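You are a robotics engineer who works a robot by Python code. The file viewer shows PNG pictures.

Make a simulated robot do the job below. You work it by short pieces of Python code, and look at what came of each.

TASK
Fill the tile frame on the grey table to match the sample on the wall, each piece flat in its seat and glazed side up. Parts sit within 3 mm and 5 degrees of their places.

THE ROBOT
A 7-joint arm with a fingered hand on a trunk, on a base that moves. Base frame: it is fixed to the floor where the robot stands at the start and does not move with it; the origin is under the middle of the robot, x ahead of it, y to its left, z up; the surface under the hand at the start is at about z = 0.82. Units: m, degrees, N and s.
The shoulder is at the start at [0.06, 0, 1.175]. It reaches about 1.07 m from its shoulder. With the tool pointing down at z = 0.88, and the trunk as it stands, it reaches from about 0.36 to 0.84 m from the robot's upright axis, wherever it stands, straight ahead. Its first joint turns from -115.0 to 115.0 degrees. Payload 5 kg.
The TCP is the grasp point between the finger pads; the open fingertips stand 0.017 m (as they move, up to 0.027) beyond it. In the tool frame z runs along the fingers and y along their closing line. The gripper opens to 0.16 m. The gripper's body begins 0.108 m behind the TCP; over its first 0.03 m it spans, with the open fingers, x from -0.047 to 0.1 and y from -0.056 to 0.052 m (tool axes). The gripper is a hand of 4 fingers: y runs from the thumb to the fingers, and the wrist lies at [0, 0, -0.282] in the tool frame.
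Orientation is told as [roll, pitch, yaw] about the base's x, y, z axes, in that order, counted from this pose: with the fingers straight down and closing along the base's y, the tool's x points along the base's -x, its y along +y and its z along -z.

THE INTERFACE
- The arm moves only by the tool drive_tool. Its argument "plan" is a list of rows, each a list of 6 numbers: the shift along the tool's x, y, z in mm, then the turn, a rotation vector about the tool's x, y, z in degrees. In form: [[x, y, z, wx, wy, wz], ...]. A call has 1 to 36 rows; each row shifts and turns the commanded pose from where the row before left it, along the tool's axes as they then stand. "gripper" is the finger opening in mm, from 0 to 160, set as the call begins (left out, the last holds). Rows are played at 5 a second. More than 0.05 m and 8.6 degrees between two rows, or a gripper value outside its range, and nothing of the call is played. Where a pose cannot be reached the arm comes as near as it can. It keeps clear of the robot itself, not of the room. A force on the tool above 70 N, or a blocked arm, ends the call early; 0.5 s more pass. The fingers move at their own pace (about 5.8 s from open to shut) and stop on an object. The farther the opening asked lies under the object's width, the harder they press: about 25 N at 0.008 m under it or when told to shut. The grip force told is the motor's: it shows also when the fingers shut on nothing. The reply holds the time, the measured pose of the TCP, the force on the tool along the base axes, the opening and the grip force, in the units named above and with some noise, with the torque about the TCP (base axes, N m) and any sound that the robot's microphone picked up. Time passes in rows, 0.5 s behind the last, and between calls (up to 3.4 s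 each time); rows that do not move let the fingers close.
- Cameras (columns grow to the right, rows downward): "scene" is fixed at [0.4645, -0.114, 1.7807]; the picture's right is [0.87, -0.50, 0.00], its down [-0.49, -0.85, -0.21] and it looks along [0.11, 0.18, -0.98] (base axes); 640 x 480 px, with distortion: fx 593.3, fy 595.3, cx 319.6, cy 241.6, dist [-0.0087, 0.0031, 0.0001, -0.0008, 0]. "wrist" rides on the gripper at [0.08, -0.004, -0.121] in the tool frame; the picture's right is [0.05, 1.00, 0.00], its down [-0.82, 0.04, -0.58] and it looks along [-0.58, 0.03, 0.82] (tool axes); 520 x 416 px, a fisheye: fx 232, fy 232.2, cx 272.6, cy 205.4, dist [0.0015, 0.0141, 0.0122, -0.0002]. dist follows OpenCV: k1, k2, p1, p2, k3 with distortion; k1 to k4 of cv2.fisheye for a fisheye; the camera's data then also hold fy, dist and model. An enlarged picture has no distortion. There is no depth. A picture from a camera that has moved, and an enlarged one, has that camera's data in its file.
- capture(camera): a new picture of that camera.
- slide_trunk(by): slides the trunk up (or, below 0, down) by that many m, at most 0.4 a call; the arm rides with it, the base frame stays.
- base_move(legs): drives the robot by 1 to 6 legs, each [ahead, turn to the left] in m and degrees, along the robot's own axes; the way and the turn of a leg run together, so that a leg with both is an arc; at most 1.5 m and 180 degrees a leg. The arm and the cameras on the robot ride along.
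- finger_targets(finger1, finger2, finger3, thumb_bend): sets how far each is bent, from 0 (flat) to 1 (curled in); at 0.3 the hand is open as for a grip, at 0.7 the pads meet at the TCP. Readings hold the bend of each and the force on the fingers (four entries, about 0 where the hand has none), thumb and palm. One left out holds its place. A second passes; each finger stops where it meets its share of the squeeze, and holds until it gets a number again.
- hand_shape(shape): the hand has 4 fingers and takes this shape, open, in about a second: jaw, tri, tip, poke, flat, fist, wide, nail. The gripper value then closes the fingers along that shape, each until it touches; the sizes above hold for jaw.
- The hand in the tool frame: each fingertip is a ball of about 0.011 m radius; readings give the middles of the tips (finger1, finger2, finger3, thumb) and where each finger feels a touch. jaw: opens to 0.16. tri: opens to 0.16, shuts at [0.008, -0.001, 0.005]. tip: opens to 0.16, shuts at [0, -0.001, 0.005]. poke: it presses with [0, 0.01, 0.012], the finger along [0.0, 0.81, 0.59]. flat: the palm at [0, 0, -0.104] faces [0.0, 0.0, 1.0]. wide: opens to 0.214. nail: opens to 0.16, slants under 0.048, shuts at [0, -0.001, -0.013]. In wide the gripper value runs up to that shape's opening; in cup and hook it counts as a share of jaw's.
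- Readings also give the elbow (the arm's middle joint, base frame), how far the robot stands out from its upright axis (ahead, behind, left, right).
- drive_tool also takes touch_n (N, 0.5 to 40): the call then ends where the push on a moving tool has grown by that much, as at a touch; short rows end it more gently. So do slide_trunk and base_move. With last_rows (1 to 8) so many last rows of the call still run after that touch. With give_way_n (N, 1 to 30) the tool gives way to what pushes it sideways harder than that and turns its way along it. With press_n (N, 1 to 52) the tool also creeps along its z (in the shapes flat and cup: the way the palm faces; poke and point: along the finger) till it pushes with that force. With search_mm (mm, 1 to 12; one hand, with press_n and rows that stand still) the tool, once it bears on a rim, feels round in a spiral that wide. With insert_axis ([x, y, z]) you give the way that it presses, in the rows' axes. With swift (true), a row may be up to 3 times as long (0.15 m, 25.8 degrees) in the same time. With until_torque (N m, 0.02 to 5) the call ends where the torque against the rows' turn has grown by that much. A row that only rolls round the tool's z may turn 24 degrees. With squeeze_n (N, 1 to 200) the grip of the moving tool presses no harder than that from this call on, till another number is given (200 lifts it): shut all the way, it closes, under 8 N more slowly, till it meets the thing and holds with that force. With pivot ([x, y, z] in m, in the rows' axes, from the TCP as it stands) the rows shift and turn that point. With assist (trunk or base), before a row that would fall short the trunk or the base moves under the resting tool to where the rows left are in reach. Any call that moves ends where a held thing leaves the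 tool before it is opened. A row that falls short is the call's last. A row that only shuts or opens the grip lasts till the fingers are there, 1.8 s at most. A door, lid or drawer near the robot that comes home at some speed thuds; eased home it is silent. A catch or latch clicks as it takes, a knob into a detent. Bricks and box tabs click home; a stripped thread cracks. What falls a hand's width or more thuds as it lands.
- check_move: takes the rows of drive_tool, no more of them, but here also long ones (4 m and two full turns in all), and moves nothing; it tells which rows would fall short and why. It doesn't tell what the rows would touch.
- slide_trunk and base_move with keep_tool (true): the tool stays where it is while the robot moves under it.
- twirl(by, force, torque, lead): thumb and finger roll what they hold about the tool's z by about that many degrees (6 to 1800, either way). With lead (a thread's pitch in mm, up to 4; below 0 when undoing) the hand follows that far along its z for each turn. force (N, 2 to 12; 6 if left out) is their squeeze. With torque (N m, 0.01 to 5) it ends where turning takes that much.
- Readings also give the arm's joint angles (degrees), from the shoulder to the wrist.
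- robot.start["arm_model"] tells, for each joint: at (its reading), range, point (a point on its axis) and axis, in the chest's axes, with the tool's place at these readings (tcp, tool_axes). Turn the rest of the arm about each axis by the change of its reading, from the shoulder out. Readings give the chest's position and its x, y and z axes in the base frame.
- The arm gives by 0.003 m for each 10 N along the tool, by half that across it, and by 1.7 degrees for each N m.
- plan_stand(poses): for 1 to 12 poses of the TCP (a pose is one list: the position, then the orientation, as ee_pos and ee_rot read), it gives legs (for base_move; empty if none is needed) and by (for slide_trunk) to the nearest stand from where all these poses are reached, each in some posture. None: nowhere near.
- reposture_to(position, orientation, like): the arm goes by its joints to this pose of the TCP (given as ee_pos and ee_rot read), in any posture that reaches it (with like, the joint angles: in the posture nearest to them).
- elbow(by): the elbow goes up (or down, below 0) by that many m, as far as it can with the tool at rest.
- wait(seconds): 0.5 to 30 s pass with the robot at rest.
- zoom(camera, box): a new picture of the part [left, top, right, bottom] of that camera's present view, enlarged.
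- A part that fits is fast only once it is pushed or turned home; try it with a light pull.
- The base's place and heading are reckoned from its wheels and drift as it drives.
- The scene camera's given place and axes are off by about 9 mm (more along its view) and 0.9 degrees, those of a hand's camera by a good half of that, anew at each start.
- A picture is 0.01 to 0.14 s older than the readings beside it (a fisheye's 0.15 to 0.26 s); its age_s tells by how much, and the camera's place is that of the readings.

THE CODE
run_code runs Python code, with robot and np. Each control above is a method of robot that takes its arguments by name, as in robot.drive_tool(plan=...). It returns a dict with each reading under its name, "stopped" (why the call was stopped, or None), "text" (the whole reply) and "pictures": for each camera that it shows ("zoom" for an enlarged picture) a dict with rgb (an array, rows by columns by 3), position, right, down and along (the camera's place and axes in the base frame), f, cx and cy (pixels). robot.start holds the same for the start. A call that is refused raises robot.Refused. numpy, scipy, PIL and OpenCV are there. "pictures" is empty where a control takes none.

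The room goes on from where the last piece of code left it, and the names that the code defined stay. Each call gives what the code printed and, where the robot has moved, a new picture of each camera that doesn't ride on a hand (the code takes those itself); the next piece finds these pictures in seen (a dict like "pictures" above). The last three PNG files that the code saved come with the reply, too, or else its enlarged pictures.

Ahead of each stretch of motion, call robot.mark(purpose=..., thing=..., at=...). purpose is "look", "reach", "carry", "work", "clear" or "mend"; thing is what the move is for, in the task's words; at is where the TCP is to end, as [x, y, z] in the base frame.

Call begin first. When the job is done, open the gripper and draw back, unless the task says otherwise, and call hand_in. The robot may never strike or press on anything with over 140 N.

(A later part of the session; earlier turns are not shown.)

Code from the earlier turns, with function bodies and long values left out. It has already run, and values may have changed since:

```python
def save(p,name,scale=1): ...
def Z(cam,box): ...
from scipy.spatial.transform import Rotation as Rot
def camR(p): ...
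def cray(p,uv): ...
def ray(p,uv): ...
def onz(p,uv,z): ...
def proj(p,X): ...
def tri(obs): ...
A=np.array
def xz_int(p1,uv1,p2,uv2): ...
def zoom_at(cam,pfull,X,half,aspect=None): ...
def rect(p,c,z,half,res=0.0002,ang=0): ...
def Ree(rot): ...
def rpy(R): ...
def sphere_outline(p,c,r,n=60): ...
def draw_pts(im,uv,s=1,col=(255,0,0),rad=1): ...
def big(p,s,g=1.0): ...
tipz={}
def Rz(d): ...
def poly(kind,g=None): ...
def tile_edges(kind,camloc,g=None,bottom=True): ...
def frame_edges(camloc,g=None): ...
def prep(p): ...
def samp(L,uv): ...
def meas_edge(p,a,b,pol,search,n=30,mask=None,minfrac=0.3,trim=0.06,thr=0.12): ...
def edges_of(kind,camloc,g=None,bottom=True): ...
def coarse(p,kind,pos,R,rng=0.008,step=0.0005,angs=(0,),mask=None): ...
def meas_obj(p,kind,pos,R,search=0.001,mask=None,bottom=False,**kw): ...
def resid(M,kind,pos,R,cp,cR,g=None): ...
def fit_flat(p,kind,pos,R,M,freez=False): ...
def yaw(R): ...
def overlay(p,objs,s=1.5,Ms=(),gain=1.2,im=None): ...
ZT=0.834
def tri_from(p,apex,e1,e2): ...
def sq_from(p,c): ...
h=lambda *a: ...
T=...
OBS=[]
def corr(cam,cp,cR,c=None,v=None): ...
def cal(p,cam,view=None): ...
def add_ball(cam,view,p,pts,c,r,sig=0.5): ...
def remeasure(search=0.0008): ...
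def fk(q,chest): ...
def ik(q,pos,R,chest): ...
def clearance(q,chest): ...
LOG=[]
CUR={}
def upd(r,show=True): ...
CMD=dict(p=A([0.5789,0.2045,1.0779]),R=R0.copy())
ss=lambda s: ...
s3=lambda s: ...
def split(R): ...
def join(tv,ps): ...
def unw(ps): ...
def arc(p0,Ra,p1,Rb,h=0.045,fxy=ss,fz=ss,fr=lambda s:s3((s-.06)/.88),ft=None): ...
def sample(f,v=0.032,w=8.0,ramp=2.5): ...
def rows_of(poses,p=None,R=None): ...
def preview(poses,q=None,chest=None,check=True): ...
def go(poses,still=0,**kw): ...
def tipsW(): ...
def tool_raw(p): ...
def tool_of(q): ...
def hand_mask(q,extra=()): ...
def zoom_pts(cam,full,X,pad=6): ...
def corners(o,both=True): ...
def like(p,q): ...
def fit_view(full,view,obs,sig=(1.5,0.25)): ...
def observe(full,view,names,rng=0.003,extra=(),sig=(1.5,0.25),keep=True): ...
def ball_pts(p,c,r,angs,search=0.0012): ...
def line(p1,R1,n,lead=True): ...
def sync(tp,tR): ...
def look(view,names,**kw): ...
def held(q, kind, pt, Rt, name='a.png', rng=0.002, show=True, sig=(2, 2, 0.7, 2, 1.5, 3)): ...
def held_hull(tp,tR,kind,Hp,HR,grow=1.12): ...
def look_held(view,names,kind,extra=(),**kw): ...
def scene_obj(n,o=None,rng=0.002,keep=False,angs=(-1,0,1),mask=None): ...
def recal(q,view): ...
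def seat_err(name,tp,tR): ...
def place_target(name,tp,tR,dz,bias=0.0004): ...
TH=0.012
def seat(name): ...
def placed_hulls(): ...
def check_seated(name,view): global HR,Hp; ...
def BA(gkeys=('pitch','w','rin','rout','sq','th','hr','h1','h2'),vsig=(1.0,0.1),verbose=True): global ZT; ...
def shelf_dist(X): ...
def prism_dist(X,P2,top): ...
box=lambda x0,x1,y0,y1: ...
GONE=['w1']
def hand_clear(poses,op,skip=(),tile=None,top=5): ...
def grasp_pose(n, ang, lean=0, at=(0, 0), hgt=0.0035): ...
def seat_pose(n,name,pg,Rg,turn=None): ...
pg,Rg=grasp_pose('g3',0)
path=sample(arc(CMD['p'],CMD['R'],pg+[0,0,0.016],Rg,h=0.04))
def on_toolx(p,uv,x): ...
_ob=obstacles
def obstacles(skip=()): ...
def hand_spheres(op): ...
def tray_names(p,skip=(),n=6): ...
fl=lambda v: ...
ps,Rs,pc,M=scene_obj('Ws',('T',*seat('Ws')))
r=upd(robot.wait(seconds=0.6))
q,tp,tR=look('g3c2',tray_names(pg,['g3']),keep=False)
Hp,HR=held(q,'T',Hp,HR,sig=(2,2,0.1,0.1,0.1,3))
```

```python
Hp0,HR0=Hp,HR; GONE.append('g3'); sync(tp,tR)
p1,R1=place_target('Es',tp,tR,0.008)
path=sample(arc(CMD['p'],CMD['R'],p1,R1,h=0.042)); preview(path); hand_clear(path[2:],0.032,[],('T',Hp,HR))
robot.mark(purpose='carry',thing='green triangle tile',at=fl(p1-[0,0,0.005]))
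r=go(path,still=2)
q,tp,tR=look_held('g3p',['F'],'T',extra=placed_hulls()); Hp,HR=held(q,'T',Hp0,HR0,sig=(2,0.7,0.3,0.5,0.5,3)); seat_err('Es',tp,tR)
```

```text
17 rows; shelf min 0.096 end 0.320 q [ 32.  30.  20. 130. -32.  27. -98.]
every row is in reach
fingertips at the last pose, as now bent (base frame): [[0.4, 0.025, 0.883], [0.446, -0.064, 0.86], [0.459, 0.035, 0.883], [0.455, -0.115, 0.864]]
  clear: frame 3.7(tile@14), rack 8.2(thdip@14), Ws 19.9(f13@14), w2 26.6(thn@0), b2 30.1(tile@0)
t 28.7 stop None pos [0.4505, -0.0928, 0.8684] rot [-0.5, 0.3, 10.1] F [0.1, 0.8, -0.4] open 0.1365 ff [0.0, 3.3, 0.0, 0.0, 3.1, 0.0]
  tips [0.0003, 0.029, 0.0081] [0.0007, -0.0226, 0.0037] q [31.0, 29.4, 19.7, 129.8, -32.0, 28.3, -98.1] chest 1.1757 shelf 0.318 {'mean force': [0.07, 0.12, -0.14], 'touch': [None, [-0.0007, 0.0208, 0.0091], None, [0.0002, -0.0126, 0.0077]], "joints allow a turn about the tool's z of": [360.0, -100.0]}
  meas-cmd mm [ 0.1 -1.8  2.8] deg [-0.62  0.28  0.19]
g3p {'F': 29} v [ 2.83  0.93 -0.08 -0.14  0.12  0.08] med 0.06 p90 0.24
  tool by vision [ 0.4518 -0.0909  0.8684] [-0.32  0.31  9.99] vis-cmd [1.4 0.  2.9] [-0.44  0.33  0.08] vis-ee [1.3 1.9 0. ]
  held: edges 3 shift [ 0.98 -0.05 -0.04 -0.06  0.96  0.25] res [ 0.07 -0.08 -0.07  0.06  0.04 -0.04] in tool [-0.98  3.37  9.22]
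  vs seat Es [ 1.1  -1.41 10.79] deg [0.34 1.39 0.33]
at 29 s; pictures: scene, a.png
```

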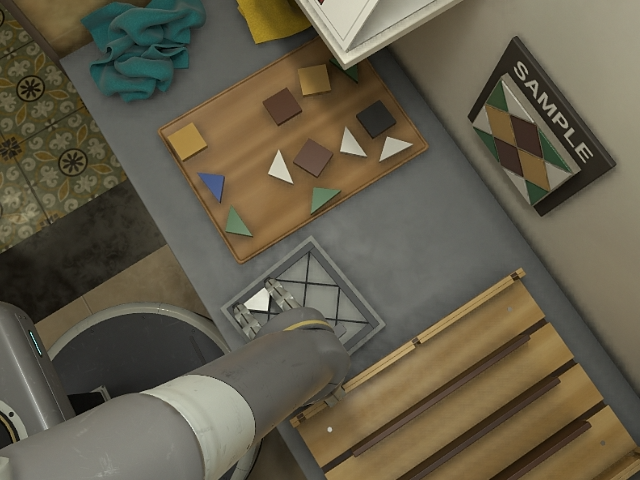

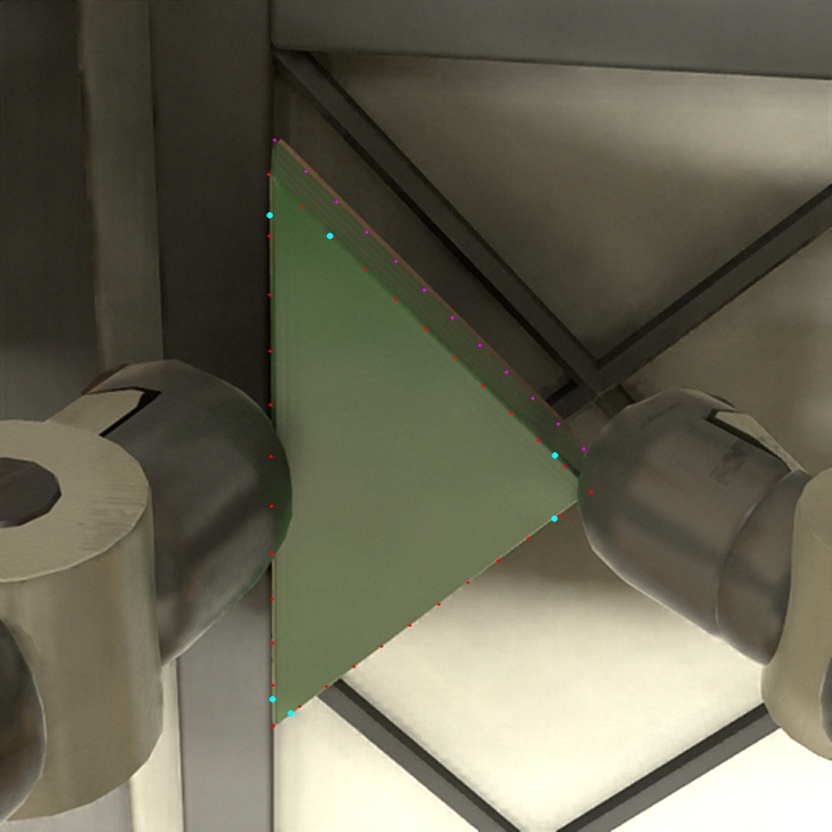

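```python
def cmd_pose():
    k='fingertips at the last pose, as now bent (base frame)'
    f=lambda row:A(robot.check_move(plan=[row])[k]).mean(0)
    M=np.stack([(f([*(e*1500),0,0,0])-f([*(-e*1500),0,0,0]))/3 for e in np.eye(3)],1); U,_,Vt=np.linalg.svd(M); R=U@Vt
    return f([0]*6)-R@A(CUR['fingertips']).mean(0),R
ip,iR=cmd_pose(); print('internal',ip,rpy(iR),'vision',tp,rpy(tR))
INT=dict(p=ip,R=iR); ERR=[]
def to_int(poses):
    D=CMD['R']@INT['R'].T; return [(p-CMD['p']+INT['p'],D.T@R) for p,R in poses]
def go(poses,still=0,**kw):
    ps=to_int(poses); r=robot.drive_tool(plan=rows_of(ps,INT['p'],INT['R'])+[[0]*6]*still,**kw); upd(r)
    if poses: CMD['p'],CMD['R']=poses[-1]; INT['p'],INT['R']=ps[-1]
    if r['stopped']: INT['p'],INT['R']=cmd_pose()
    return r
def look(view,names,**kw):
    w=robot.capture(camera='wrist')['pictures']['wrist']; observe(w,view,names,**kw); q=cal(w,'wrist',view); tp,tR=tool_of(q)
    e=np.r_[(tp-INT['p'])*1000,np.degrees(Rot.from_matrix(tR@INT['R'].T).as_rotvec())]; ERR.append((view,e,CUR['joint angles']))
    print('  tool by vision',tp,rpy(tR).round(2),'vis-cmd',((tp-CMD['p'])*1000).round(1),'vis-int',e.round(2)); return q,tp,tR
sync(tp,tR); p1,R1=place_target('Es',tp,tR,0.0045); r=go(line(p1,R1,3),still=2)
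q,tp,tR=look_held('g3q',['F'],'T',extra=placed_hulls(),keep=False); Hp,HR=held(q,'T',Hp,HR,sig=(2,0.7,0.3,0.5,0.5,3)); seat_err('Es',tp,tR)
```

```text
internal [ 0.4513 -0.0924  0.8683] [-0.1955 -0.0619 10.0005] vision [ 0.4518 -0.0909  0.8684] [-0.3161  0.3106  9.9903]
t 29.8 stop None pos [0.4502, -0.0949, 0.8615] rot [-0.2, -0.1, 9.5] F [0.8, 0.6, -1.6] open 0.1365 ff [0.1, 3.2, 0.0, 0.0, 3.1, 0.0]
  tips [0.0003, 0.029, 0.0081] [0.0007, -0.0226, 0.0037] q [31.3, 30.2, 19.2, 130.0, -31.9, 26.8, -97.5] chest 1.1756 shelf 0.324 {'mean force': [-0.28, 0.29, -0.5], 'touch': [None, [-0.0008, 0.0203, 0.009], None, [0.0006, -0.0132, 0.0085]], "joints allow a turn about the tool's z of": [360.0, -100.0]}
g3q {'F': 27} v [ 3.36  0.33  0.3  -0.04  0.03  0.14] med 0.05 p90 0.16
  tool by vision [ 0.4499 -0.0923  0.8616] [0.07 0.01 9.49] vis-cmd [-0.7 -0.4 -0.5] vis-int [-0.08  1.04 -0.4   0.24  0.12 -0.18]
  held: edges 3 shift [ 0.04 -0.03  0.08 -0.01  0.37 -0.09] res [ 0.07 -0.05 -0.03  0.06  0.02  0.  ] in tool [-1.01  3.41  9.14]
  vs seat Es [0.18 0.63 4.08] deg [ 0.03  1.38 -0.26]
at 30 s; pictures: scene, a.png
```

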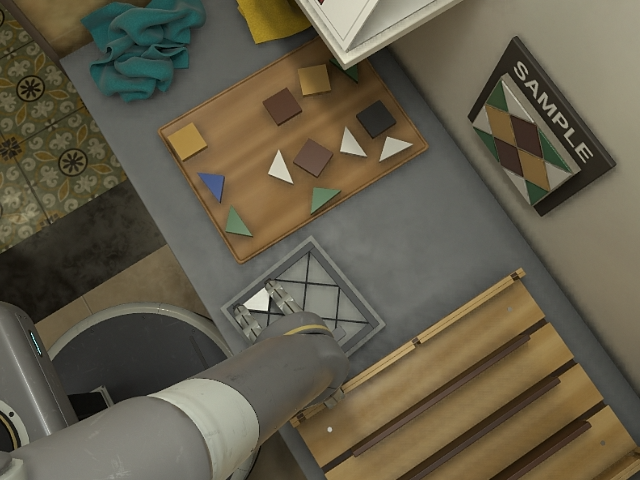

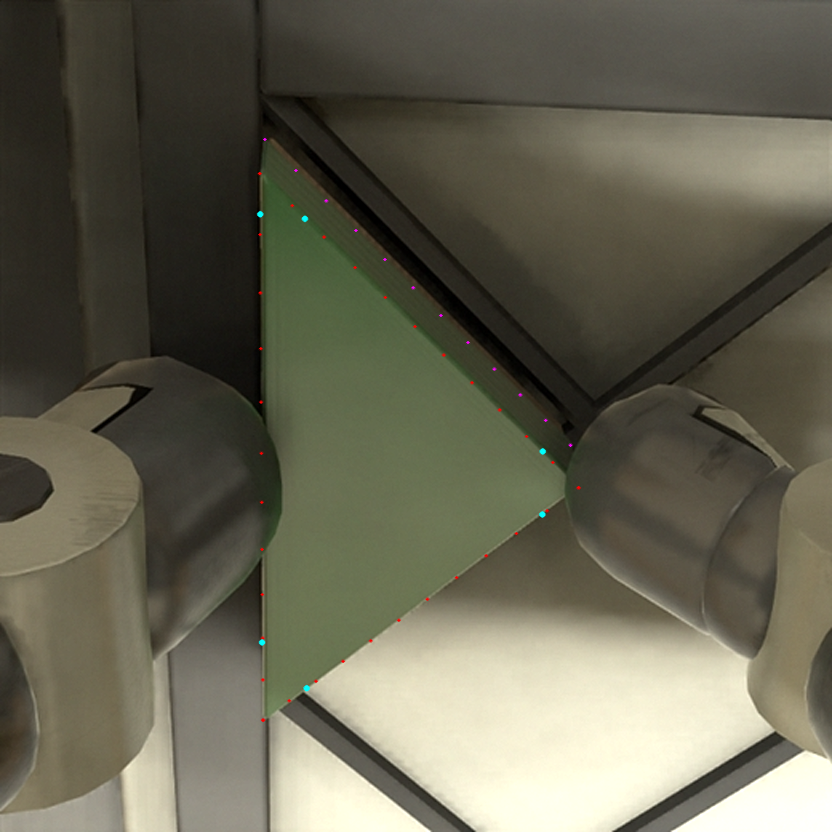

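```python
robot.mark(purpose='clear',thing='green triangle tile',at=fl(tp))
r=upd(robot.finger_targets(finger2=0.59,thumb_bend=0.62)); print(r['bend'])
q,tp,tR=check_seated('Es','g3v')
```

```text
t 31.1 stop None pos [0.4503, -0.0949, 0.8617] rot [-0.2, -0.1, 9.5] F [0.5, 0.4, -0.8] open 0.1416 ff [0.0, 0.0, 0.0, 0.0, 0.0, 0.0]
  tips [0.0004, 0.0334, 0.0071] [-0.0005, -0.0281, 0.0042] q [31.3, 30.2, 19.3, 130.0, -31.8, 26.8, -97.5] chest 1.1756 shelf 0.323 {'mean force': [-0.27, 0.1, -0.22]}
[0.02, 0.59, 0.02, 0.62]
g3v {'F': 28} v [ 3.35  0.73  0.12 -0.01 -0.01  0.11] med 0.05 p90 0.26
  tool by vision [ 0.4502 -0.0924  0.8622] [0.01 0.03 9.49] vis-cmd [-0.4 -0.5  0. ] vis-int [ 0.21  0.94  0.14  0.18  0.13 -0.18]
  held: edges 3 shift [ 0.45 -0.14 -0.32  0.45 -0.03 -0.05] res [ 0. -0. -0. -0. -0.  0.] in tool [-1.52  3.84 14.08]
  vs seat Es [ 0.45 -0.14 -0.32] deg [ 0.45 -0.03 -0.05]
at 31 s; pictures: scene, a.png
```

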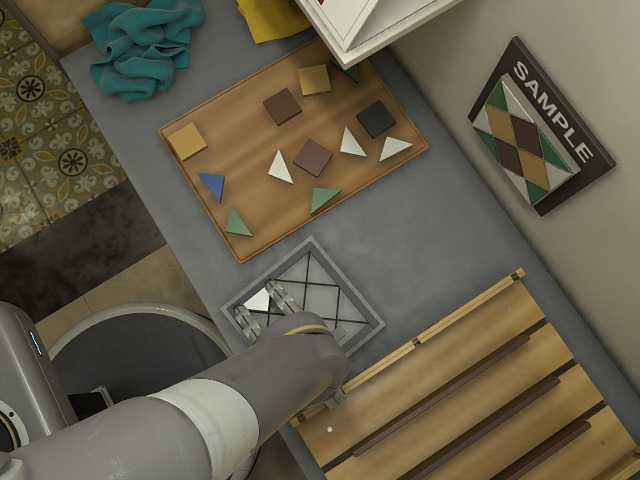

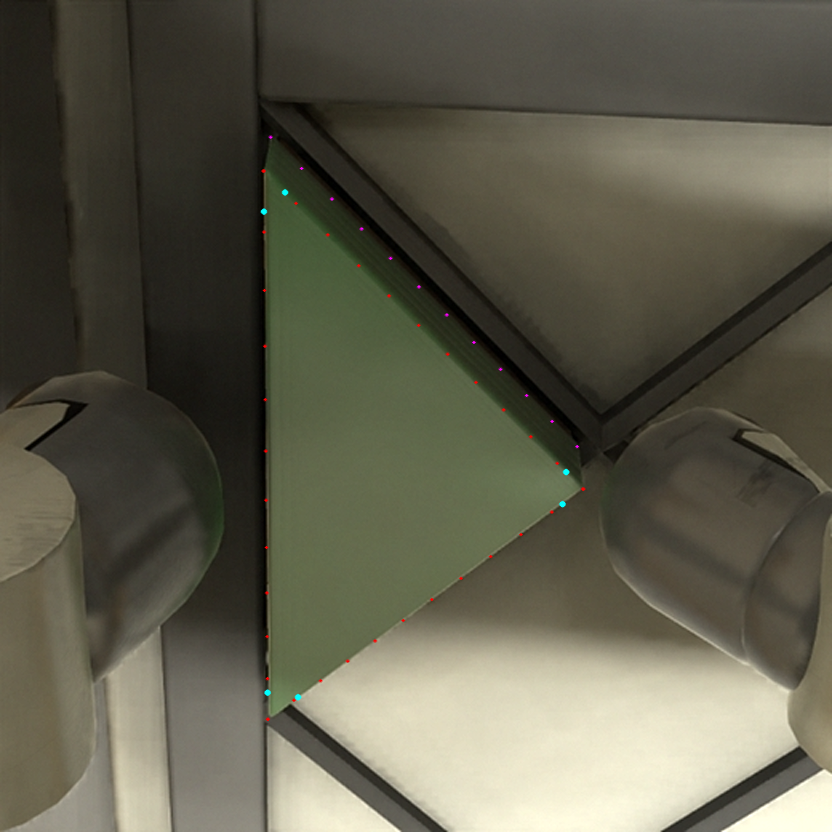

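```python
def plan_pick(n,ang,lean,name,op,turn=None,at=(0,0),hgt=0.0035,hov=0.015,h=0.04,h2=0.04,**kw):
    pg,Rg=grasp_pose(n,ang,lean,at,hgt); path=sample(arc(CMD['p'],CMD['R'],pg+[0,0,hov],Rg,h=h,**kw)); print('grasp',pg,rpy(Rg).round(1))
    qq=preview(path); hand_clear(path[1:],op); hand_clear([(pg,Rg)],op)
    pp,Rp,hp,hR=seat_pose(n,name,pg,Rg,turn); print('place',pp,rpy(Rp).round(1))
    p2=sample(arc(pg,Rg,pp+[0,0,0.010],Rp,h=h2)); preview(p2,qq,check=False); hand_clear(p2[2:-1],op-.01,[n],(T[n][0],hp,hR)); hand_clear([(pp+[0,0,0.004],Rp)],op-.011,[n])
    return pg,Rg,path
sync(tp,INT['R'])
pg,Rg,path=plan_pick('b1',90,15,'S',0.059,turn=27)
```

```text
grasp [0.6207 0.1955 0.8471] [  0.  -15.   27.3]
15 rows; shelf min 0.096 end 0.099 q [ -2.  42.  20. 108. -37.  23. -79.]
every row is in reach
fingertips at the last pose, as now bent (base frame): [[0.534, 0.29, 0.868], [0.607, 0.225, 0.855], [0.586, 0.316, 0.884], [0.634, 0.17, 0.858]]
  clear: rack 8.7(th@0), b1 13.2(f2@13), tray 16.8(thn@13), w2 20.0(f2@13), frame 23.1(f2n@0)
  clear: tray 1.8(thn@0), b1 4.9(f2@0), w2 14.2(f2@0), g2 19.7(th@0), b2 20.9(f13@0)
place [ 0.4399 -0.0336  0.8577] [  0.  -15.   54.8]
13 rows; shelf min 0.102 end 0.351 q [  56.   34.   43.  138.  -41.   16. -131.]
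  clear: Ws 7.2(tile@9), Es 7.4(tile@9), frame 11.9(tile@9), g2 22.4(tile@0), w2 22.5(tile@0)
  clear: frame 1.5(thn@0), Es 16.8(th@0), Ws 18.7(f2@0), rack 59.1(thpip@0), tray 89.8(f13@0)
at 31 s; pictures: scene
```

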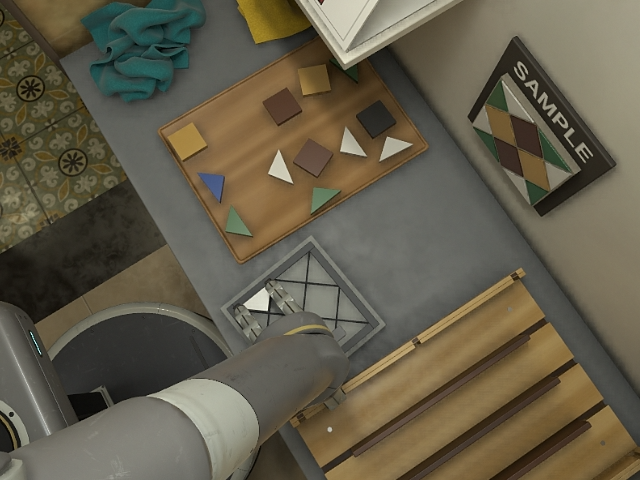

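```python
robot.mark(purpose='reach',thing='brown square tile',at=fl(pg))
r=go(path,still=2,gripper=59); print(r['shape'],r['bend'])
q,tp,tR=look('b1h',tray_names(pg))
save(overlay(q,[T[n] for n in T if n not in GONE],2),'a.png')
```

```text
t 34.5 stop None pos [0.6198, 0.1956, 0.8631] rot [-0.2, -15.0, 27.5] F [0.1, 0.2, -0.1] open 0.0582 ff [0.0, 0.0, 0.1, 0.1, 0.0, 0.0]
  tips [-0.0004, 0.0396, 0.0054] [0.0002, -0.0421, 0.0038] q [-1.7, 41.8, 20.3, 107.8, -37.8, 23.2, -78.9] chest 1.1756 shelf 0.098 {'mean force': [-0.16, -0.01, -0.52], "joints allow a turn about the tool's z of": [340.0, -110.0]}
tip [0.02, 0.55, 0.02, 0.55]
b1h {'b1': 4, 'w2': 3, 'w3': 2, 'g2': 3, 'b2': 1, 'black': 4} v [ 0.35 -0.72 -0.18 -0.1   0.04  0.2 ] med 0.07 p90 0.14
  tool by vision [0.6201 0.1958 0.8633] [  0.05 -14.93  27.35] vis-cmd [-0.7  0.3  1.2] vis-int [-0.44  1.21  1.33  0.01  0.08  0.03]
at 35 s; pictures: scene, a.png
```

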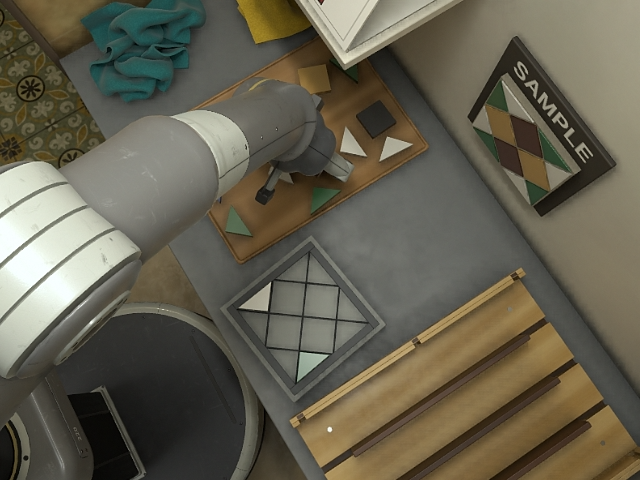

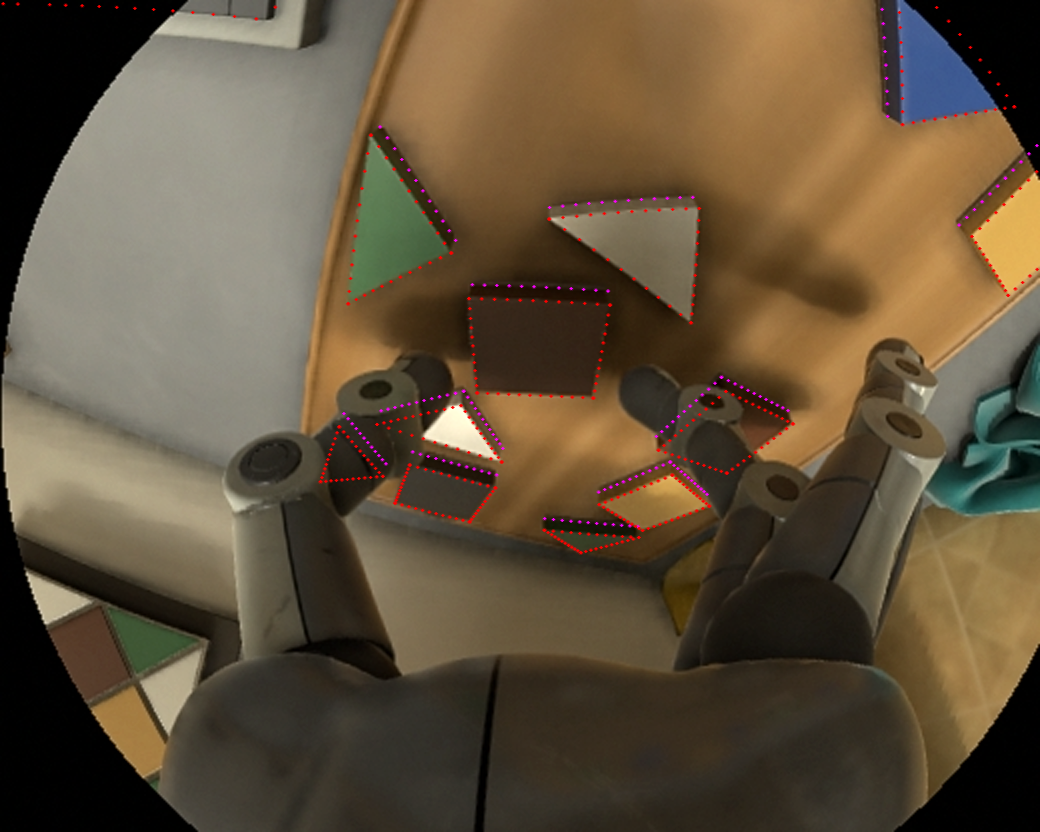

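```python
ps,Rs,pc,M=scene_obj('Es',('T',*seat('Es'))); save(overlay(pc,[('T',*seat('Es'))],1.3,[M]),'b.png')
sync(tp,INT['R']); r=go(line(pg,Rg,4))
r=go([],still=3,gripper=43,squeeze_n=5); print(r['bend'],r['finger_force'],r['fingertips'])
q,tp,tR=look('b1c',tray_names(pg,['b1']),keep=False)
Hp,HR=held(q,'S',tR.T@(T['b1'][1]-tp),tR.T@T['b1'][2],sig=(2,2,0.1,0.1,0.1,3))
```

```text
scene Es 2 d mm [ 0.12 -0.1   0.  ] dyaw 0.04
t 35.8 stop None pos [0.6203, 0.1937, 0.846] rot [-0.2, -15.0, 27.5] F [0.3, -0.3, 0.7] open 0.0582 ff [0.0, 0.4, 0.0, 0.1, 0.3, 0.0]
  tips [-0.0004, 0.0396, 0.0054] [0.0002, -0.0421, 0.0038] q [-2.8, 43.7, 18.7, 107.5, -38.2, 21.1, -77.4] chest 1.1756 shelf 0.106 {'touch': [None, [0.0067, 0.0397, 0.0192], None, [0.008, -0.047, 0.0191]], "joints allow a turn about the tool's z of": [350.0, -110.0]}
t 37.3 stop None pos [0.6204, 0.1939, 0.8461] rot [-0.2, -15.0, 27.5] F [-0.3, 0.0, -0.3] open 0.0451 ff [0.1, 4.0, 0.0, 0.1, 4.2, 0.0]
  tips [-0.0002, 0.0323, 0.0058] [0.0005, -0.0346, 0.0043] q [-2.9, 43.6, 18.7, 107.5, -38.3, 21.1, -77.4] chest 1.1756 shelf 0.105 {'mean force': [0.16, 0.16, 0.15], 'touch': [None, [0.0001, 0.023, 0.0076], None, [0.0014, -0.0262, 0.0085]], "joints allow a turn about the tool's z of": [350.0, -110.0]}
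[0.19, 0.59, 0.19, 0.59] 5.7 [[0.0306, 0.1048, -0.0015], [-0.0002, 0.0323, 0.0058], [-0.0306, 0.106, -0.0019], [0.0005, -0.0346, 0.0043]]
b1c {'w2': 3, 'w3': 2, 'g2': 3, 'black': 4} v [ 1.05 -1.23 -1.21 -0.04  0.07  0.12] med 0.08 p90 0.16
  tool by vision [0.6201 0.1955 0.8459] [ -0.04 -14.88  27.4 ] vis-cmd [-0.6 -0.  -1.2] vis-int [-1.05  1.21  0.16 -0.09  0.09  0.05]
  held: edges 4 shift [-0.07 -0.03  0.04  0.04  0.08 -0.04] res [-0.04  0.13 -0.04  0.01  0.22 -0.08 -0.04  0.01] in tool [ 0.12 -0.9   8.34]
at 37 s; pictures: scene, b.png, a.png
```

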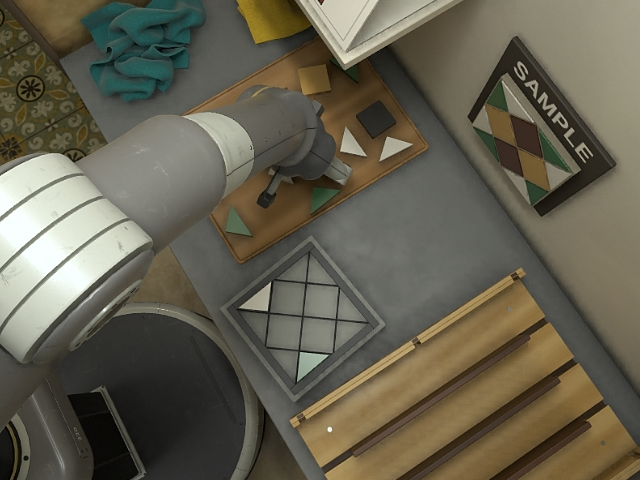

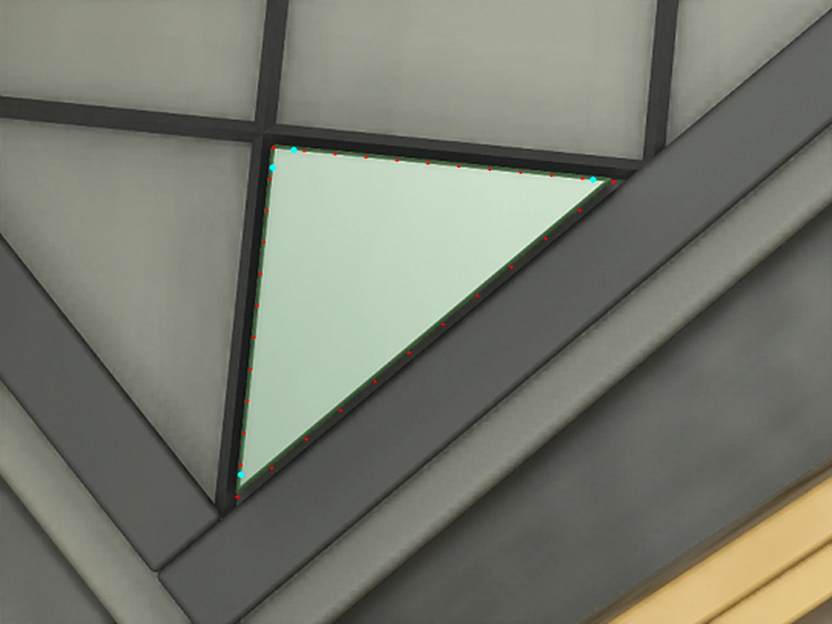

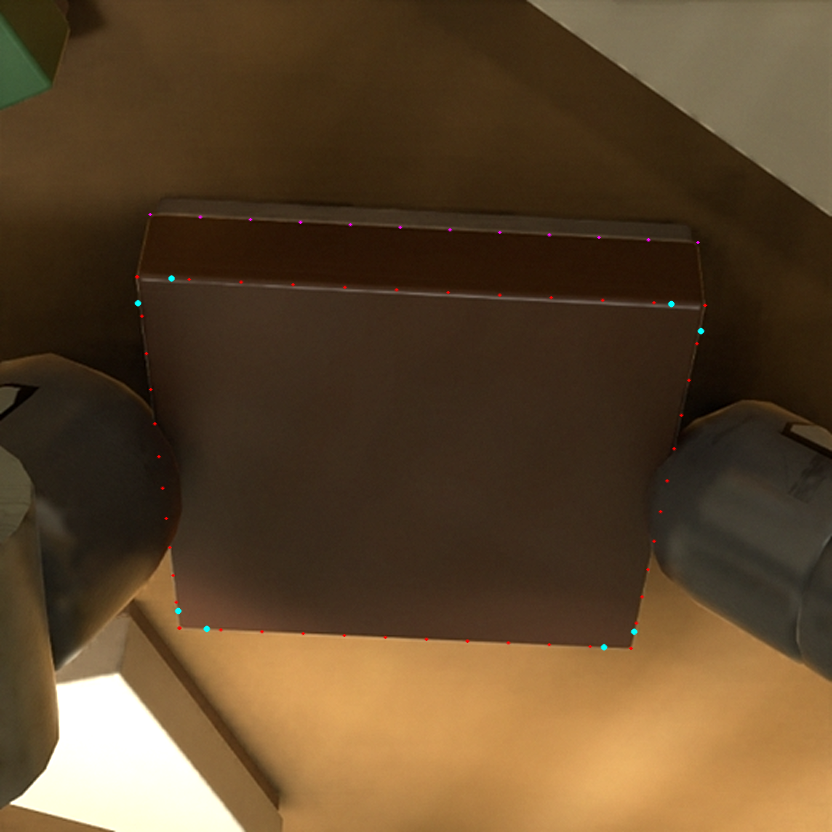

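```python
def hand_spheres(op):
    yf=op/2+0.010; yt=-op/2-0.013; S=[('f2',(0,yf,.006),.011),('th',(0,yt,.004),.013),('f2dip',(0,yf+.017,-.014),.012),('thdip',(0,yt-.009,-.0195),.014),('thpip',(0,yt-.029,-.055),.016),('cam',(.092,0,-.135),.03),('palm',(0,0,-.135),.062)]
    for s in (1,-1): S+=[('f2n',(s*.0067,yf,.019),0),('thn',(s*.008,yt-.0048,.019),0),('thn2',(s*.007,yt-.010,.010),.002),('f2n2',(s*.006,yf+.006,.013),.002),('f13',(s*.03,*F13),.013),('f13d',(s*.03,.108,-.037),.014)]
    return S
F13=(.105,-.0015)
def carry(n,name,thing,dz=0.008,h=0.042,turn=0,**kw):
    global Hp,HR,Hp0,HR0,q,tp,tR
    kind=T[n][0]; Hp0,HR0=Hp,HR
    if n not in GONE: GONE.append(n)
    sync(tp,INT['R']); p1,R1=place_target(name,tp,Rz(turn)@INT['R'],dz)
    path=sample(arc(CMD['p'],CMD['R'],p1,R1,h=h,**kw)); preview(path,check=False); hand_clear(path[2:],0.032 if kind=='T' else 0.046,[],(kind,Hp,HR))
    txt=robot.check_move(plan=rows_of(path))['text']; assert txt.startswith('every row is in reach'),txt
    robot.mark(purpose='carry',thing=thing,at=fl(p1-[0,0,0.004]))
    go(path,still=4); view_held(n+'p',kind,name,keep=True)
def view_held(view,kind,name,keep=False):
    global Hp,HR,q,tp,tR
    q,tp,tR=look_held(view,['F'],kind,extra=placed_hulls(),keep=keep); Hp,HR=held(q,kind,Hp0,HR0,sig=(1,1,0.3,0.5,0.5,3)); return seat_err(name,tp,tR)
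carry('b1','S','brown square tile',turn=27,h=0.046)
```

```text
14 rows; shelf min 0.101 end 0.353 q [  55.   35.   43.  138.  -42.   15. -131.]
  clear: frame 3.4(thn@11), Ws 5.9(tile@11), Es 6.0(tile@11), g2 24.2(thn@0), w2 24.6(tile@0)
t 38.4 stop stopped in row 4: the held thing left the tool; the commanded pose is now the measured one pos [0.5961, 0.1633, 0.8836] rot [0.1, -14.9, 31.5] F [-0.4, -0.6, -0.2] open 0.0422 ff [0.0, 0.0, 0.0, 0.0, 0.0, 0.0]
  tips [-0.0001, 0.0316, 0.0053] [0.0006, -0.034, 0.0046] q [6.4, 37.3, 25.3, 114.2, -37.4, 22.6, -86.0] chest 1.1746 shelf 0.119 {"joints allow a turn about the tool's z of": [350.0, -110.0], 'stopped in row 4': 'the held thing left the tool; the commanded pose is now the measured one'}
b1p {'F': 5} v [ 1.57 -0.28 -2.23  0.1  -0.1   0.23] med 0.03 p90 0.10
  tool by vision [0.5945 0.1638 0.8854] [  0.01 -14.78  31.36] vis-cmd [155.2 197.6  20.9] vis-int [-1.2   0.4   1.34 -0.12  0.12 -0.19]
  held: edges 1 shift [ 2.2  -0.03  0.12  0.03  0.14 -1.26] res [-0.01 -0.01] in tool [-2.04 -0.94  8.8 ]
  vs seat S [252.36 -14.53  28.98] deg [  0.18   0.29 -24.8 ]
at 38 s; pictures: scene, a.png
```

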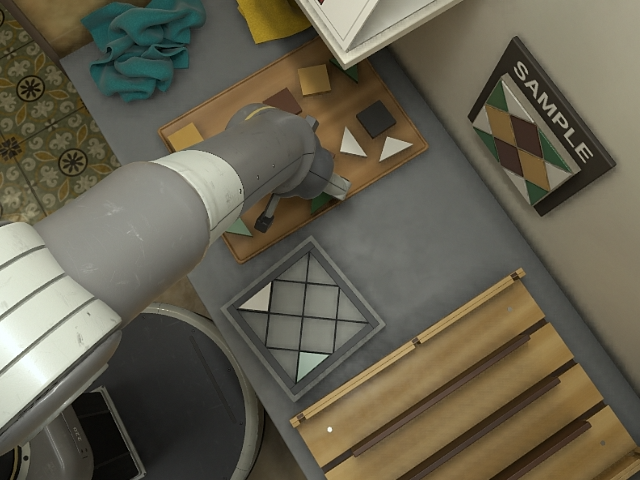

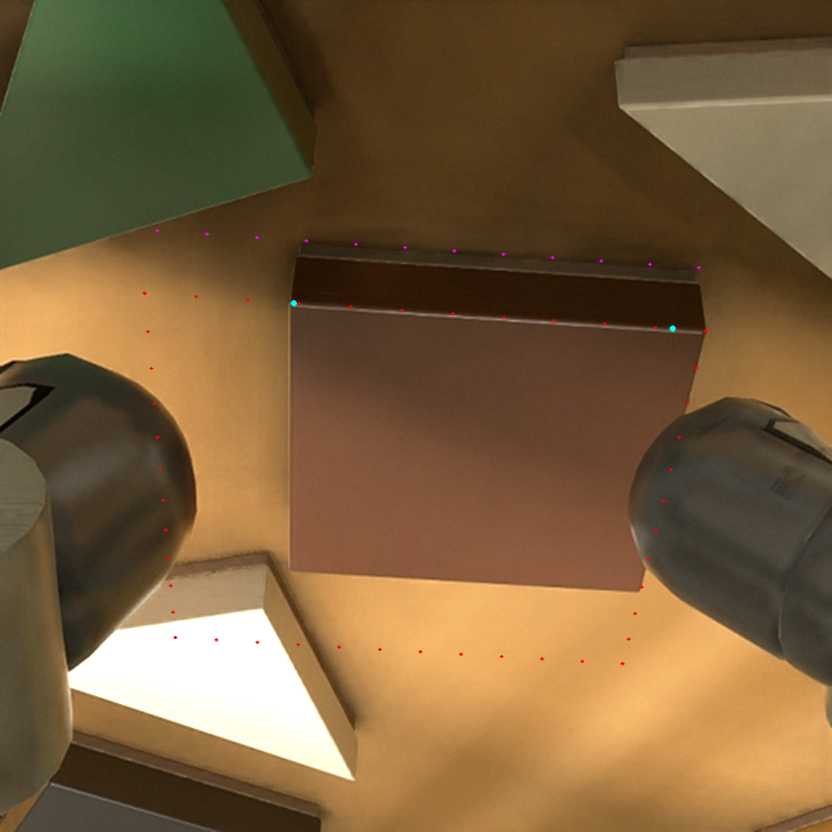

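```python
print(LOG[-1]['text'])
OBS[:]=[o for o in OBS if o['view']!='b1p']; GONE.remove('b1')
q,tp,tR=look('b1x',tray_names(T['b1'][1],['b1']),keep=False)
Hp,HR=held(q,'S',tR.T@(T['b1'][1]-tp),tR.T@T['b1'][2],sig=(5,5,0.1,0.1,0.1,10),rng=0.004)
save(overlay(q,[T[n] for n in T if n not in GONE],2),'b.png')
```

```text
t: 38.4
ee_pos: [0.5961, 0.1633, 0.8836]
ee_rot: [0.1, -14.9, 31.5]
wrist_force: [-0.4, -0.6, -0.2]
wrist_torque: [-0.01, 0.0, -0.02]
opening: 0.0422
finger_force: 0.0
shape: tip
bend: [0.03, 0.6, 0.03, 0.59]
finger forces: [0.0, 0.0, 0.0, 0.0, 0.0, 0.0]
fingertips: [[0.0293, 0.1229, -0.0141], [-0.0001, 0.0316, 0.0053], [-0.0296, 0.1234, -0.0141], [0.0006, -0.034, 0.0046]]
joint angles: [6.4, 37.3, 25.3, 114.2, -37.4, 22.6, -86.0]
elbow: [0.3244, -0.0122, 1.4586]
joints allow a turn about the tool's z of: [350.0, -110.0]
trunk travel left (down, up): [-0.784, 0.206]
robot x, y, heading: [-0.0008, 0.0027, 0.2]
stands out: [0.643, 0.302, 0.345, 0.345]
chest position: [0.001, 0.0008, 1.1746]
chest axes: [[1.0, 0.0001, -0.0002], [-0.0001, 1.0, -0.0006], [0.0002, 0.0006, 1.0]]
stopped in row 4: the held thing left the tool; the commanded pose is now the measured one
b1x {'w3': 3, 'w2': 3, 'g2': 3, 'black': 4} v [ 0.97 -1.74 -1.16 -0.15  0.01  0.16] med 0.04 p90 0.14
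  tool by vision [0.595  0.1638 0.8841] [  0.04 -15.02  31.48] vis-cmd [155.6 197.5  19.6] vis-int [-0.73  0.33  0.05  0.04 -0.07 -0.06]
  held: edges 2 shift [-1.53 -0.07 -0.01  0.    0.02  2.69] res [-0.   -0.01 -0.02 -0.  ] in tool [-25.21  12.91  54.71]
at 38 s; pictures: a.png, b.png
```

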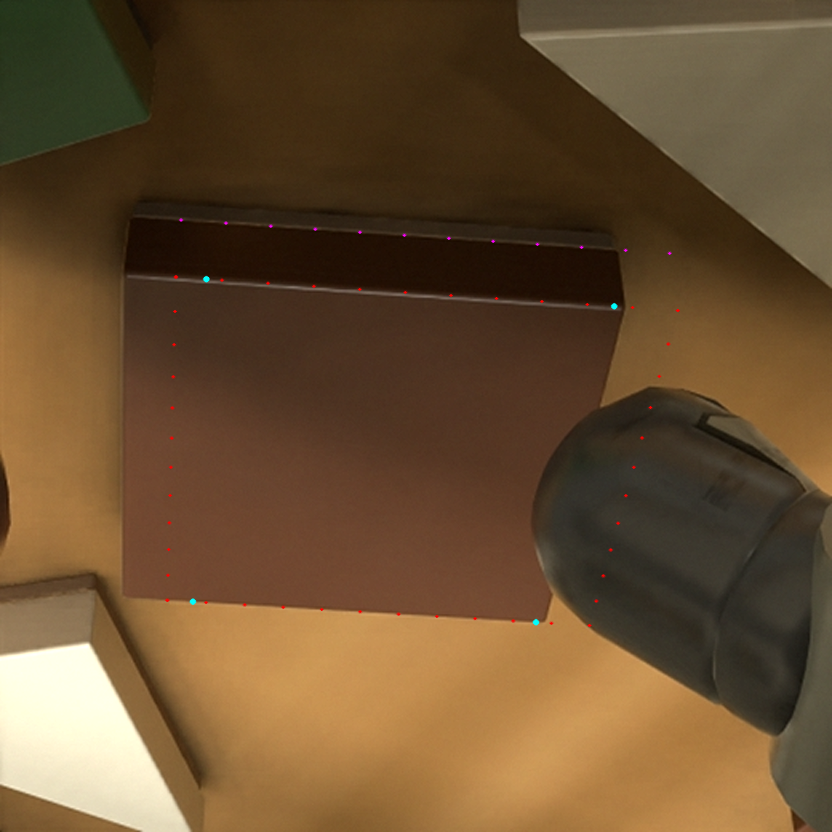

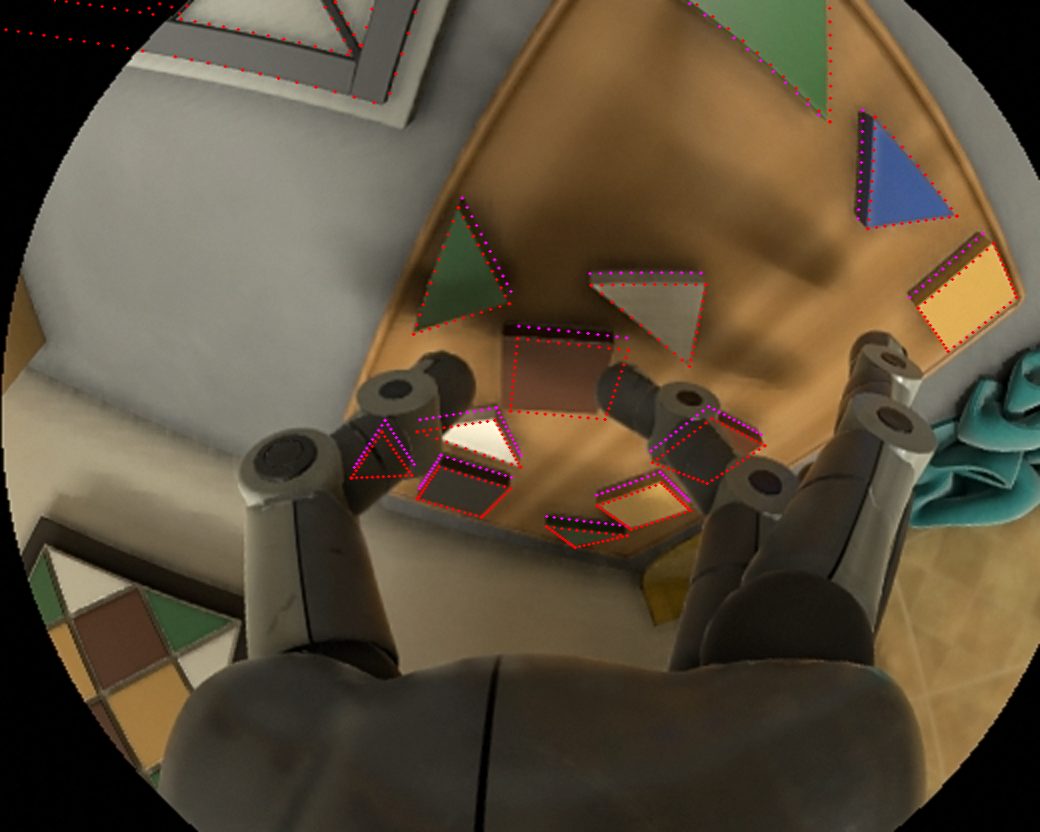

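```python
Hp,HR=held(q,'S',tR.T@(T['b1'][1]+T['b1'][2]@[-0.0015,-0.0055,0]-tp),tR.T@Rz(2.7)@T['b1'][2],sig=(5,5,0.1,0.1,0.1,10),rng=0.002,show=False)
def moved(n,pos,R):
    old=n+'_%d'%len(T); T[old]=T[n]; GONE.append(old)
    for o in OBS:
        if o['name']==n: o['name']=old
    T[n]=[T[old][0],A([pos[0],pos[1],ZT]),Rz(yaw(R))]; print(n,'now',T[n][1],round(yaw(R),1))
moved('b1',tR@Hp+tp,tR@HR)
def low_hgt(lean,m=0.0):
    a=np.radians(abs(lean)); return (0.0189-0.006)*np.cos(a)+0.008*np.sin(a)-TH+m
print('hgt',low_hgt(15),low_hgt(6),low_hgt(0))
sync(tp,INT['R'])
pg,Rg,path=plan_pick('b1',90,6,'S',0.059,turn=25,hgt=low_hgt(6),hov=0,h=0.012,fxy=lambda s:s3(s/0.7),fr=lambda s:s3(s/0.7),fz=lambda s:s**2)
def on_tool(p,uv,x):
    tp,tR=tool_of(p); o=tR.T@(p['position']-tp); d=ray(p,uv)@tR; return o+d*((x-o[0])/d[:,0])[:,None]
print('thumb dip at 0.3',on_tool(cal(tipz[3],'wrist'),A([(578,587),(508,935)])/2,0.0145),'finger1 dip',on_tool(cal(tipz[0],'wrist'),A([(483,632),(655,945)])/2,0.0415))
```

```text
held: edges 3 shift [ 0.21  0.34 -0.01 -0.02  0.03 -0.1 ] res [ 0.01 -0.04 -0.02  0.02 -0.02 -0.02] in tool [-25.07   7.82  54.67]
b1 now [0.6236 0.1905 0.8378] 29.9
hgt 0.0025309955199491474 0.0016655601563919532 0.0008999999999999998
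grasp [0.6227 0.1907 0.8454] [ 0.  -6.  29.9]
6 rows; shelf min 0.057 end 0.067 q [ -0.  48.  24.  99. -40.  39. -89.]
every row is in reach
fingertips at the last pose, as now bent (base frame): [[0.535, 0.281, 0.856], [0.608, 0.218, 0.84], [0.586, 0.311, 0.863], [0.64, 0.161, 0.842]]
  clear: b2 -0.6(f13@4), tray -0.1(thn@4), b1 4.6(f2@4), w2 13.8(f2dip@4), g2 17.9(th@4)
  clear: b2 -0.6(f13@0), tray -0.1(thn@0), b1 4.6(f2@0), w2 13.8(f2dip@0), g2 17.9(th@0)
place [ 0.4404 -0.0328  0.856 ] [ 0.  -6.  54.8]
13 rows; shelf min 0.060 end 0.312 q [  40.   30.   34.  136.  -40.   22. -128.]
  clear: Ws 7.2(tile@9), Es 7.4(tile@9), frame 11.7(thn@9), g2 22.1(thn@0), w2 22.4(f2n@0)
  clear: frame -0.4(thn@0), Es 16.6(th@0), Ws 18.3(f2@0), rack 65.5(thpip@0), tray 68.4(f13@0)
thumb dip at 0.3 [[ 0.0145 -0.0835 -0.0213]
 [ 0.0145 -0.0698 -0.0537]] finger1 dip [[ 0.0415  0.0842 -0.0191]
 [ 0.0415  0.0716 -0.056 ]]
at 38 s; pictures: scene, 247_zoom.png
```

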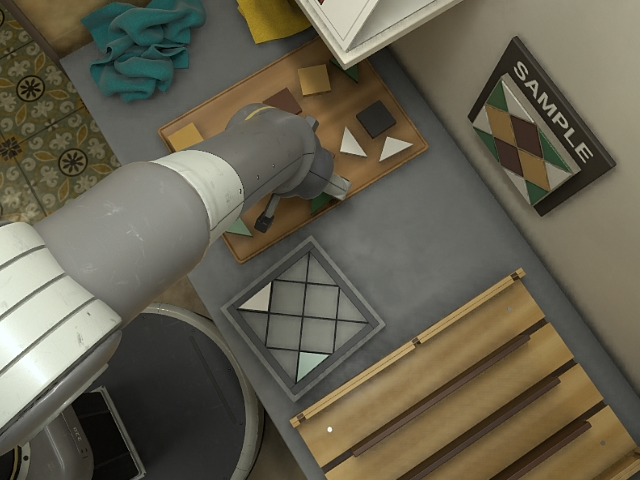

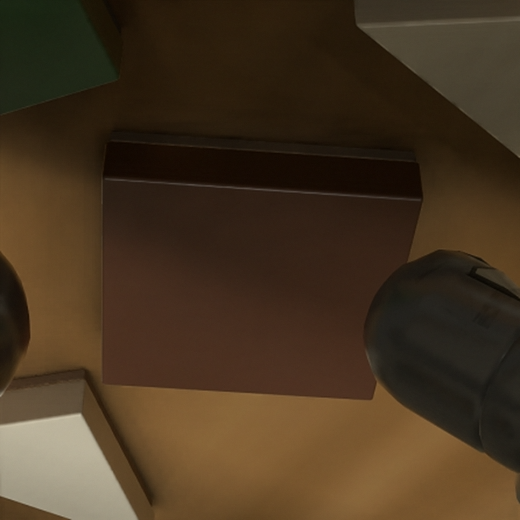

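```python
pg,Rg,path=plan_pick('b1',90,8,'S',0.059,turn=25,hgt=low_hgt(8),hov=0,h=0.004,fxy=lambda s:s3(s/0.7),fr=lambda s:s3(s/0.7),ft=lambda s:s3(s),fz=lambda s:s**2)
path=sample(arc(CMD['p'],CMD['R'],pg,Rg,h=0.004,fxy=lambda s:s3(s/0.7),fr=lambda s:s3(s/0.7),ft=lambda s:s3(s),fz=lambda s:s**2),v=0.012,w=3); preview(path,check=False)
robot.mark(purpose='mend',thing='brown square tile',at=fl(pg))
r=go(path,gripper=59,still=3)
q,tp,tR=look('b1g',tray_names(pg),keep=False); print('tile in tool',(tR.T@(T['b1'][1]-tp)*1000).round(2))
r=go([],still=3,gripper=25,squeeze_n=8); print(r['bend'],r['finger_force'],r['fingertips'])
q,tp,tR=look('b1c2',tray_names(pg,['b1']),keep=False)
Hp,HR=held(q,'S',tR.T@(T['b1'][1]-tp),tR.T@T['b1'][2],sig=(2,2,0.1,0.1,0.1,3)); qc=Z('wrist',[195,125,345,275])
```

```text
grasp [0.6226 0.1906 0.8456] [ 0.  -8.  29.9]
5 rows; shelf min 0.069 end 0.075 q [  0.  47.  23. 101. -39.  35. -88.]
every row is in reach
fingertips at the last pose, as now bent (base frame): [[0.534, 0.281, 0.855], [0.608, 0.218, 0.84], [0.586, 0.311, 0.864], [0.641, 0.161, 0.842]]
  clear: tray -0.1(thn@3), b2 0.6(f13@3), b1 4.7(f2@3), w2 13.5(f2dip@3), g2 17.9(th@3)
  clear: tray -0.1(thn@0), b2 0.6(f13@0), b1 4.7(f2@0), w2 13.5(f2dip@0), g2 17.9(th@0)
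place [ 0.4403 -0.033   0.8562] [ 0.  -8.  54.8]
13 rows; shelf min 0.069 end 0.322 q [  43.   31.   35.  136.  -40.   20. -129.]
  clear: Ws 7.2(tile@9), Es 7.4(tile@9), frame 11.7(thn@9), g2 22.1(thn@0), w2 22.5(f2n@0)
  clear: frame -0.4(thn@0), Es 16.6(th@0), Ws 18.4(f2@0), rack 64.0(thpip@0), tray 69.3(f13@0)
9 rows; shelf min 0.069 end 0.075 q [  0.  47.  23. 101. -39.  35. -88.]
t 40.9 stop None pos [0.6234, 0.1906, 0.8447] rot [-0.1, -8.0, 30.2] F [-0.1, 0.4, -0.4] open 0.058 ff [0.0, 0.0, 0.0, 0.0, 0.0, 0.0]
  tips [-0.0004, 0.0395, 0.0062] [-0.0001, -0.0422, 0.0038] q [-0.1, 47.0, 23.2, 100.8, -39.4, 34.9, -87.7] chest 1.1755 shelf 0.075 {'mean force': [0.43, 0.4, -0.41], "joints allow a turn about the tool's z of": [350.0, -100.0]}
b1g {'b1': 4, 'w3': 3, 'g2': 3, 'w2': 3, 'black': 4} v [ 1.75 -0.13 -1.18 -0.02  0.02  0.01] med 0.06 p90 0.24
  tool by vision [0.6227 0.1922 0.8457] [ 0.   -8.09 29.9 ] vis-cmd [0.1 1.6 0. ] vis-int [-0.63  1.95  0.09  0.04 -0.07 -0.03]
tile in tool [ 1.16 -1.96  7.78]
t 42.6 stop None pos [0.6235, 0.1907, 0.8446] rot [-0.1, -8.0, 30.2] F [-0.2, 0.9, -0.8] open 0.0456 ff [0.1, 7.2, 0.8, 0.0, 6.9, 0.0]
  tips [-0.0002, 0.0314, 0.0058] [0.0008, -0.0353, 0.0041] q [-0.1, 47.0, 23.2, 100.8, -39.4, 34.9, -87.7] chest 1.1756 shelf 0.075 {'mean force': [0.03, -0.13, 0.21], 'touch': [None, [0.0002, 0.0239, 0.0066], [-0.0287, 0.1009, 0.0121], [-0.0002, -0.0253, 0.007]], "joints allow a turn about the tool's z of": [350.0, -100.0]}
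[0.22, 0.59, 0.22, 0.58] 8.4 [[0.0302, 0.0999, 0.0024], [-0.0002, 0.0314, 0.0058], [-0.0305, 0.1012, 0.0017], [0.0008, -0.0353, 0.0041]]
b1c2 {'w3': 2, 'g2': 3, 'w2': 3, 'black': 4} v [ 1.87 -0.2  -1.01  0.02 -0.01 -0.02] med 0.04 p90 0.17
  tool by vision [0.6226 0.1923 0.8453] [-0.03 -8.06 29.92] vis-cmd [ 0.1  1.7 -0.3] vis-int [-0.66  2.   -0.24  0.   -0.07 -0.03]
  held: edges 4 shift [-0.13  1.25  0.05  0.06  0.09  0.15] res [ 0.05  0.1  -0.06 -0.01  0.28 -0.01 -0.1   0.01] in tool [ 1.23 -0.77  7.39]
at 43 s; pictures: scene, a.png
```

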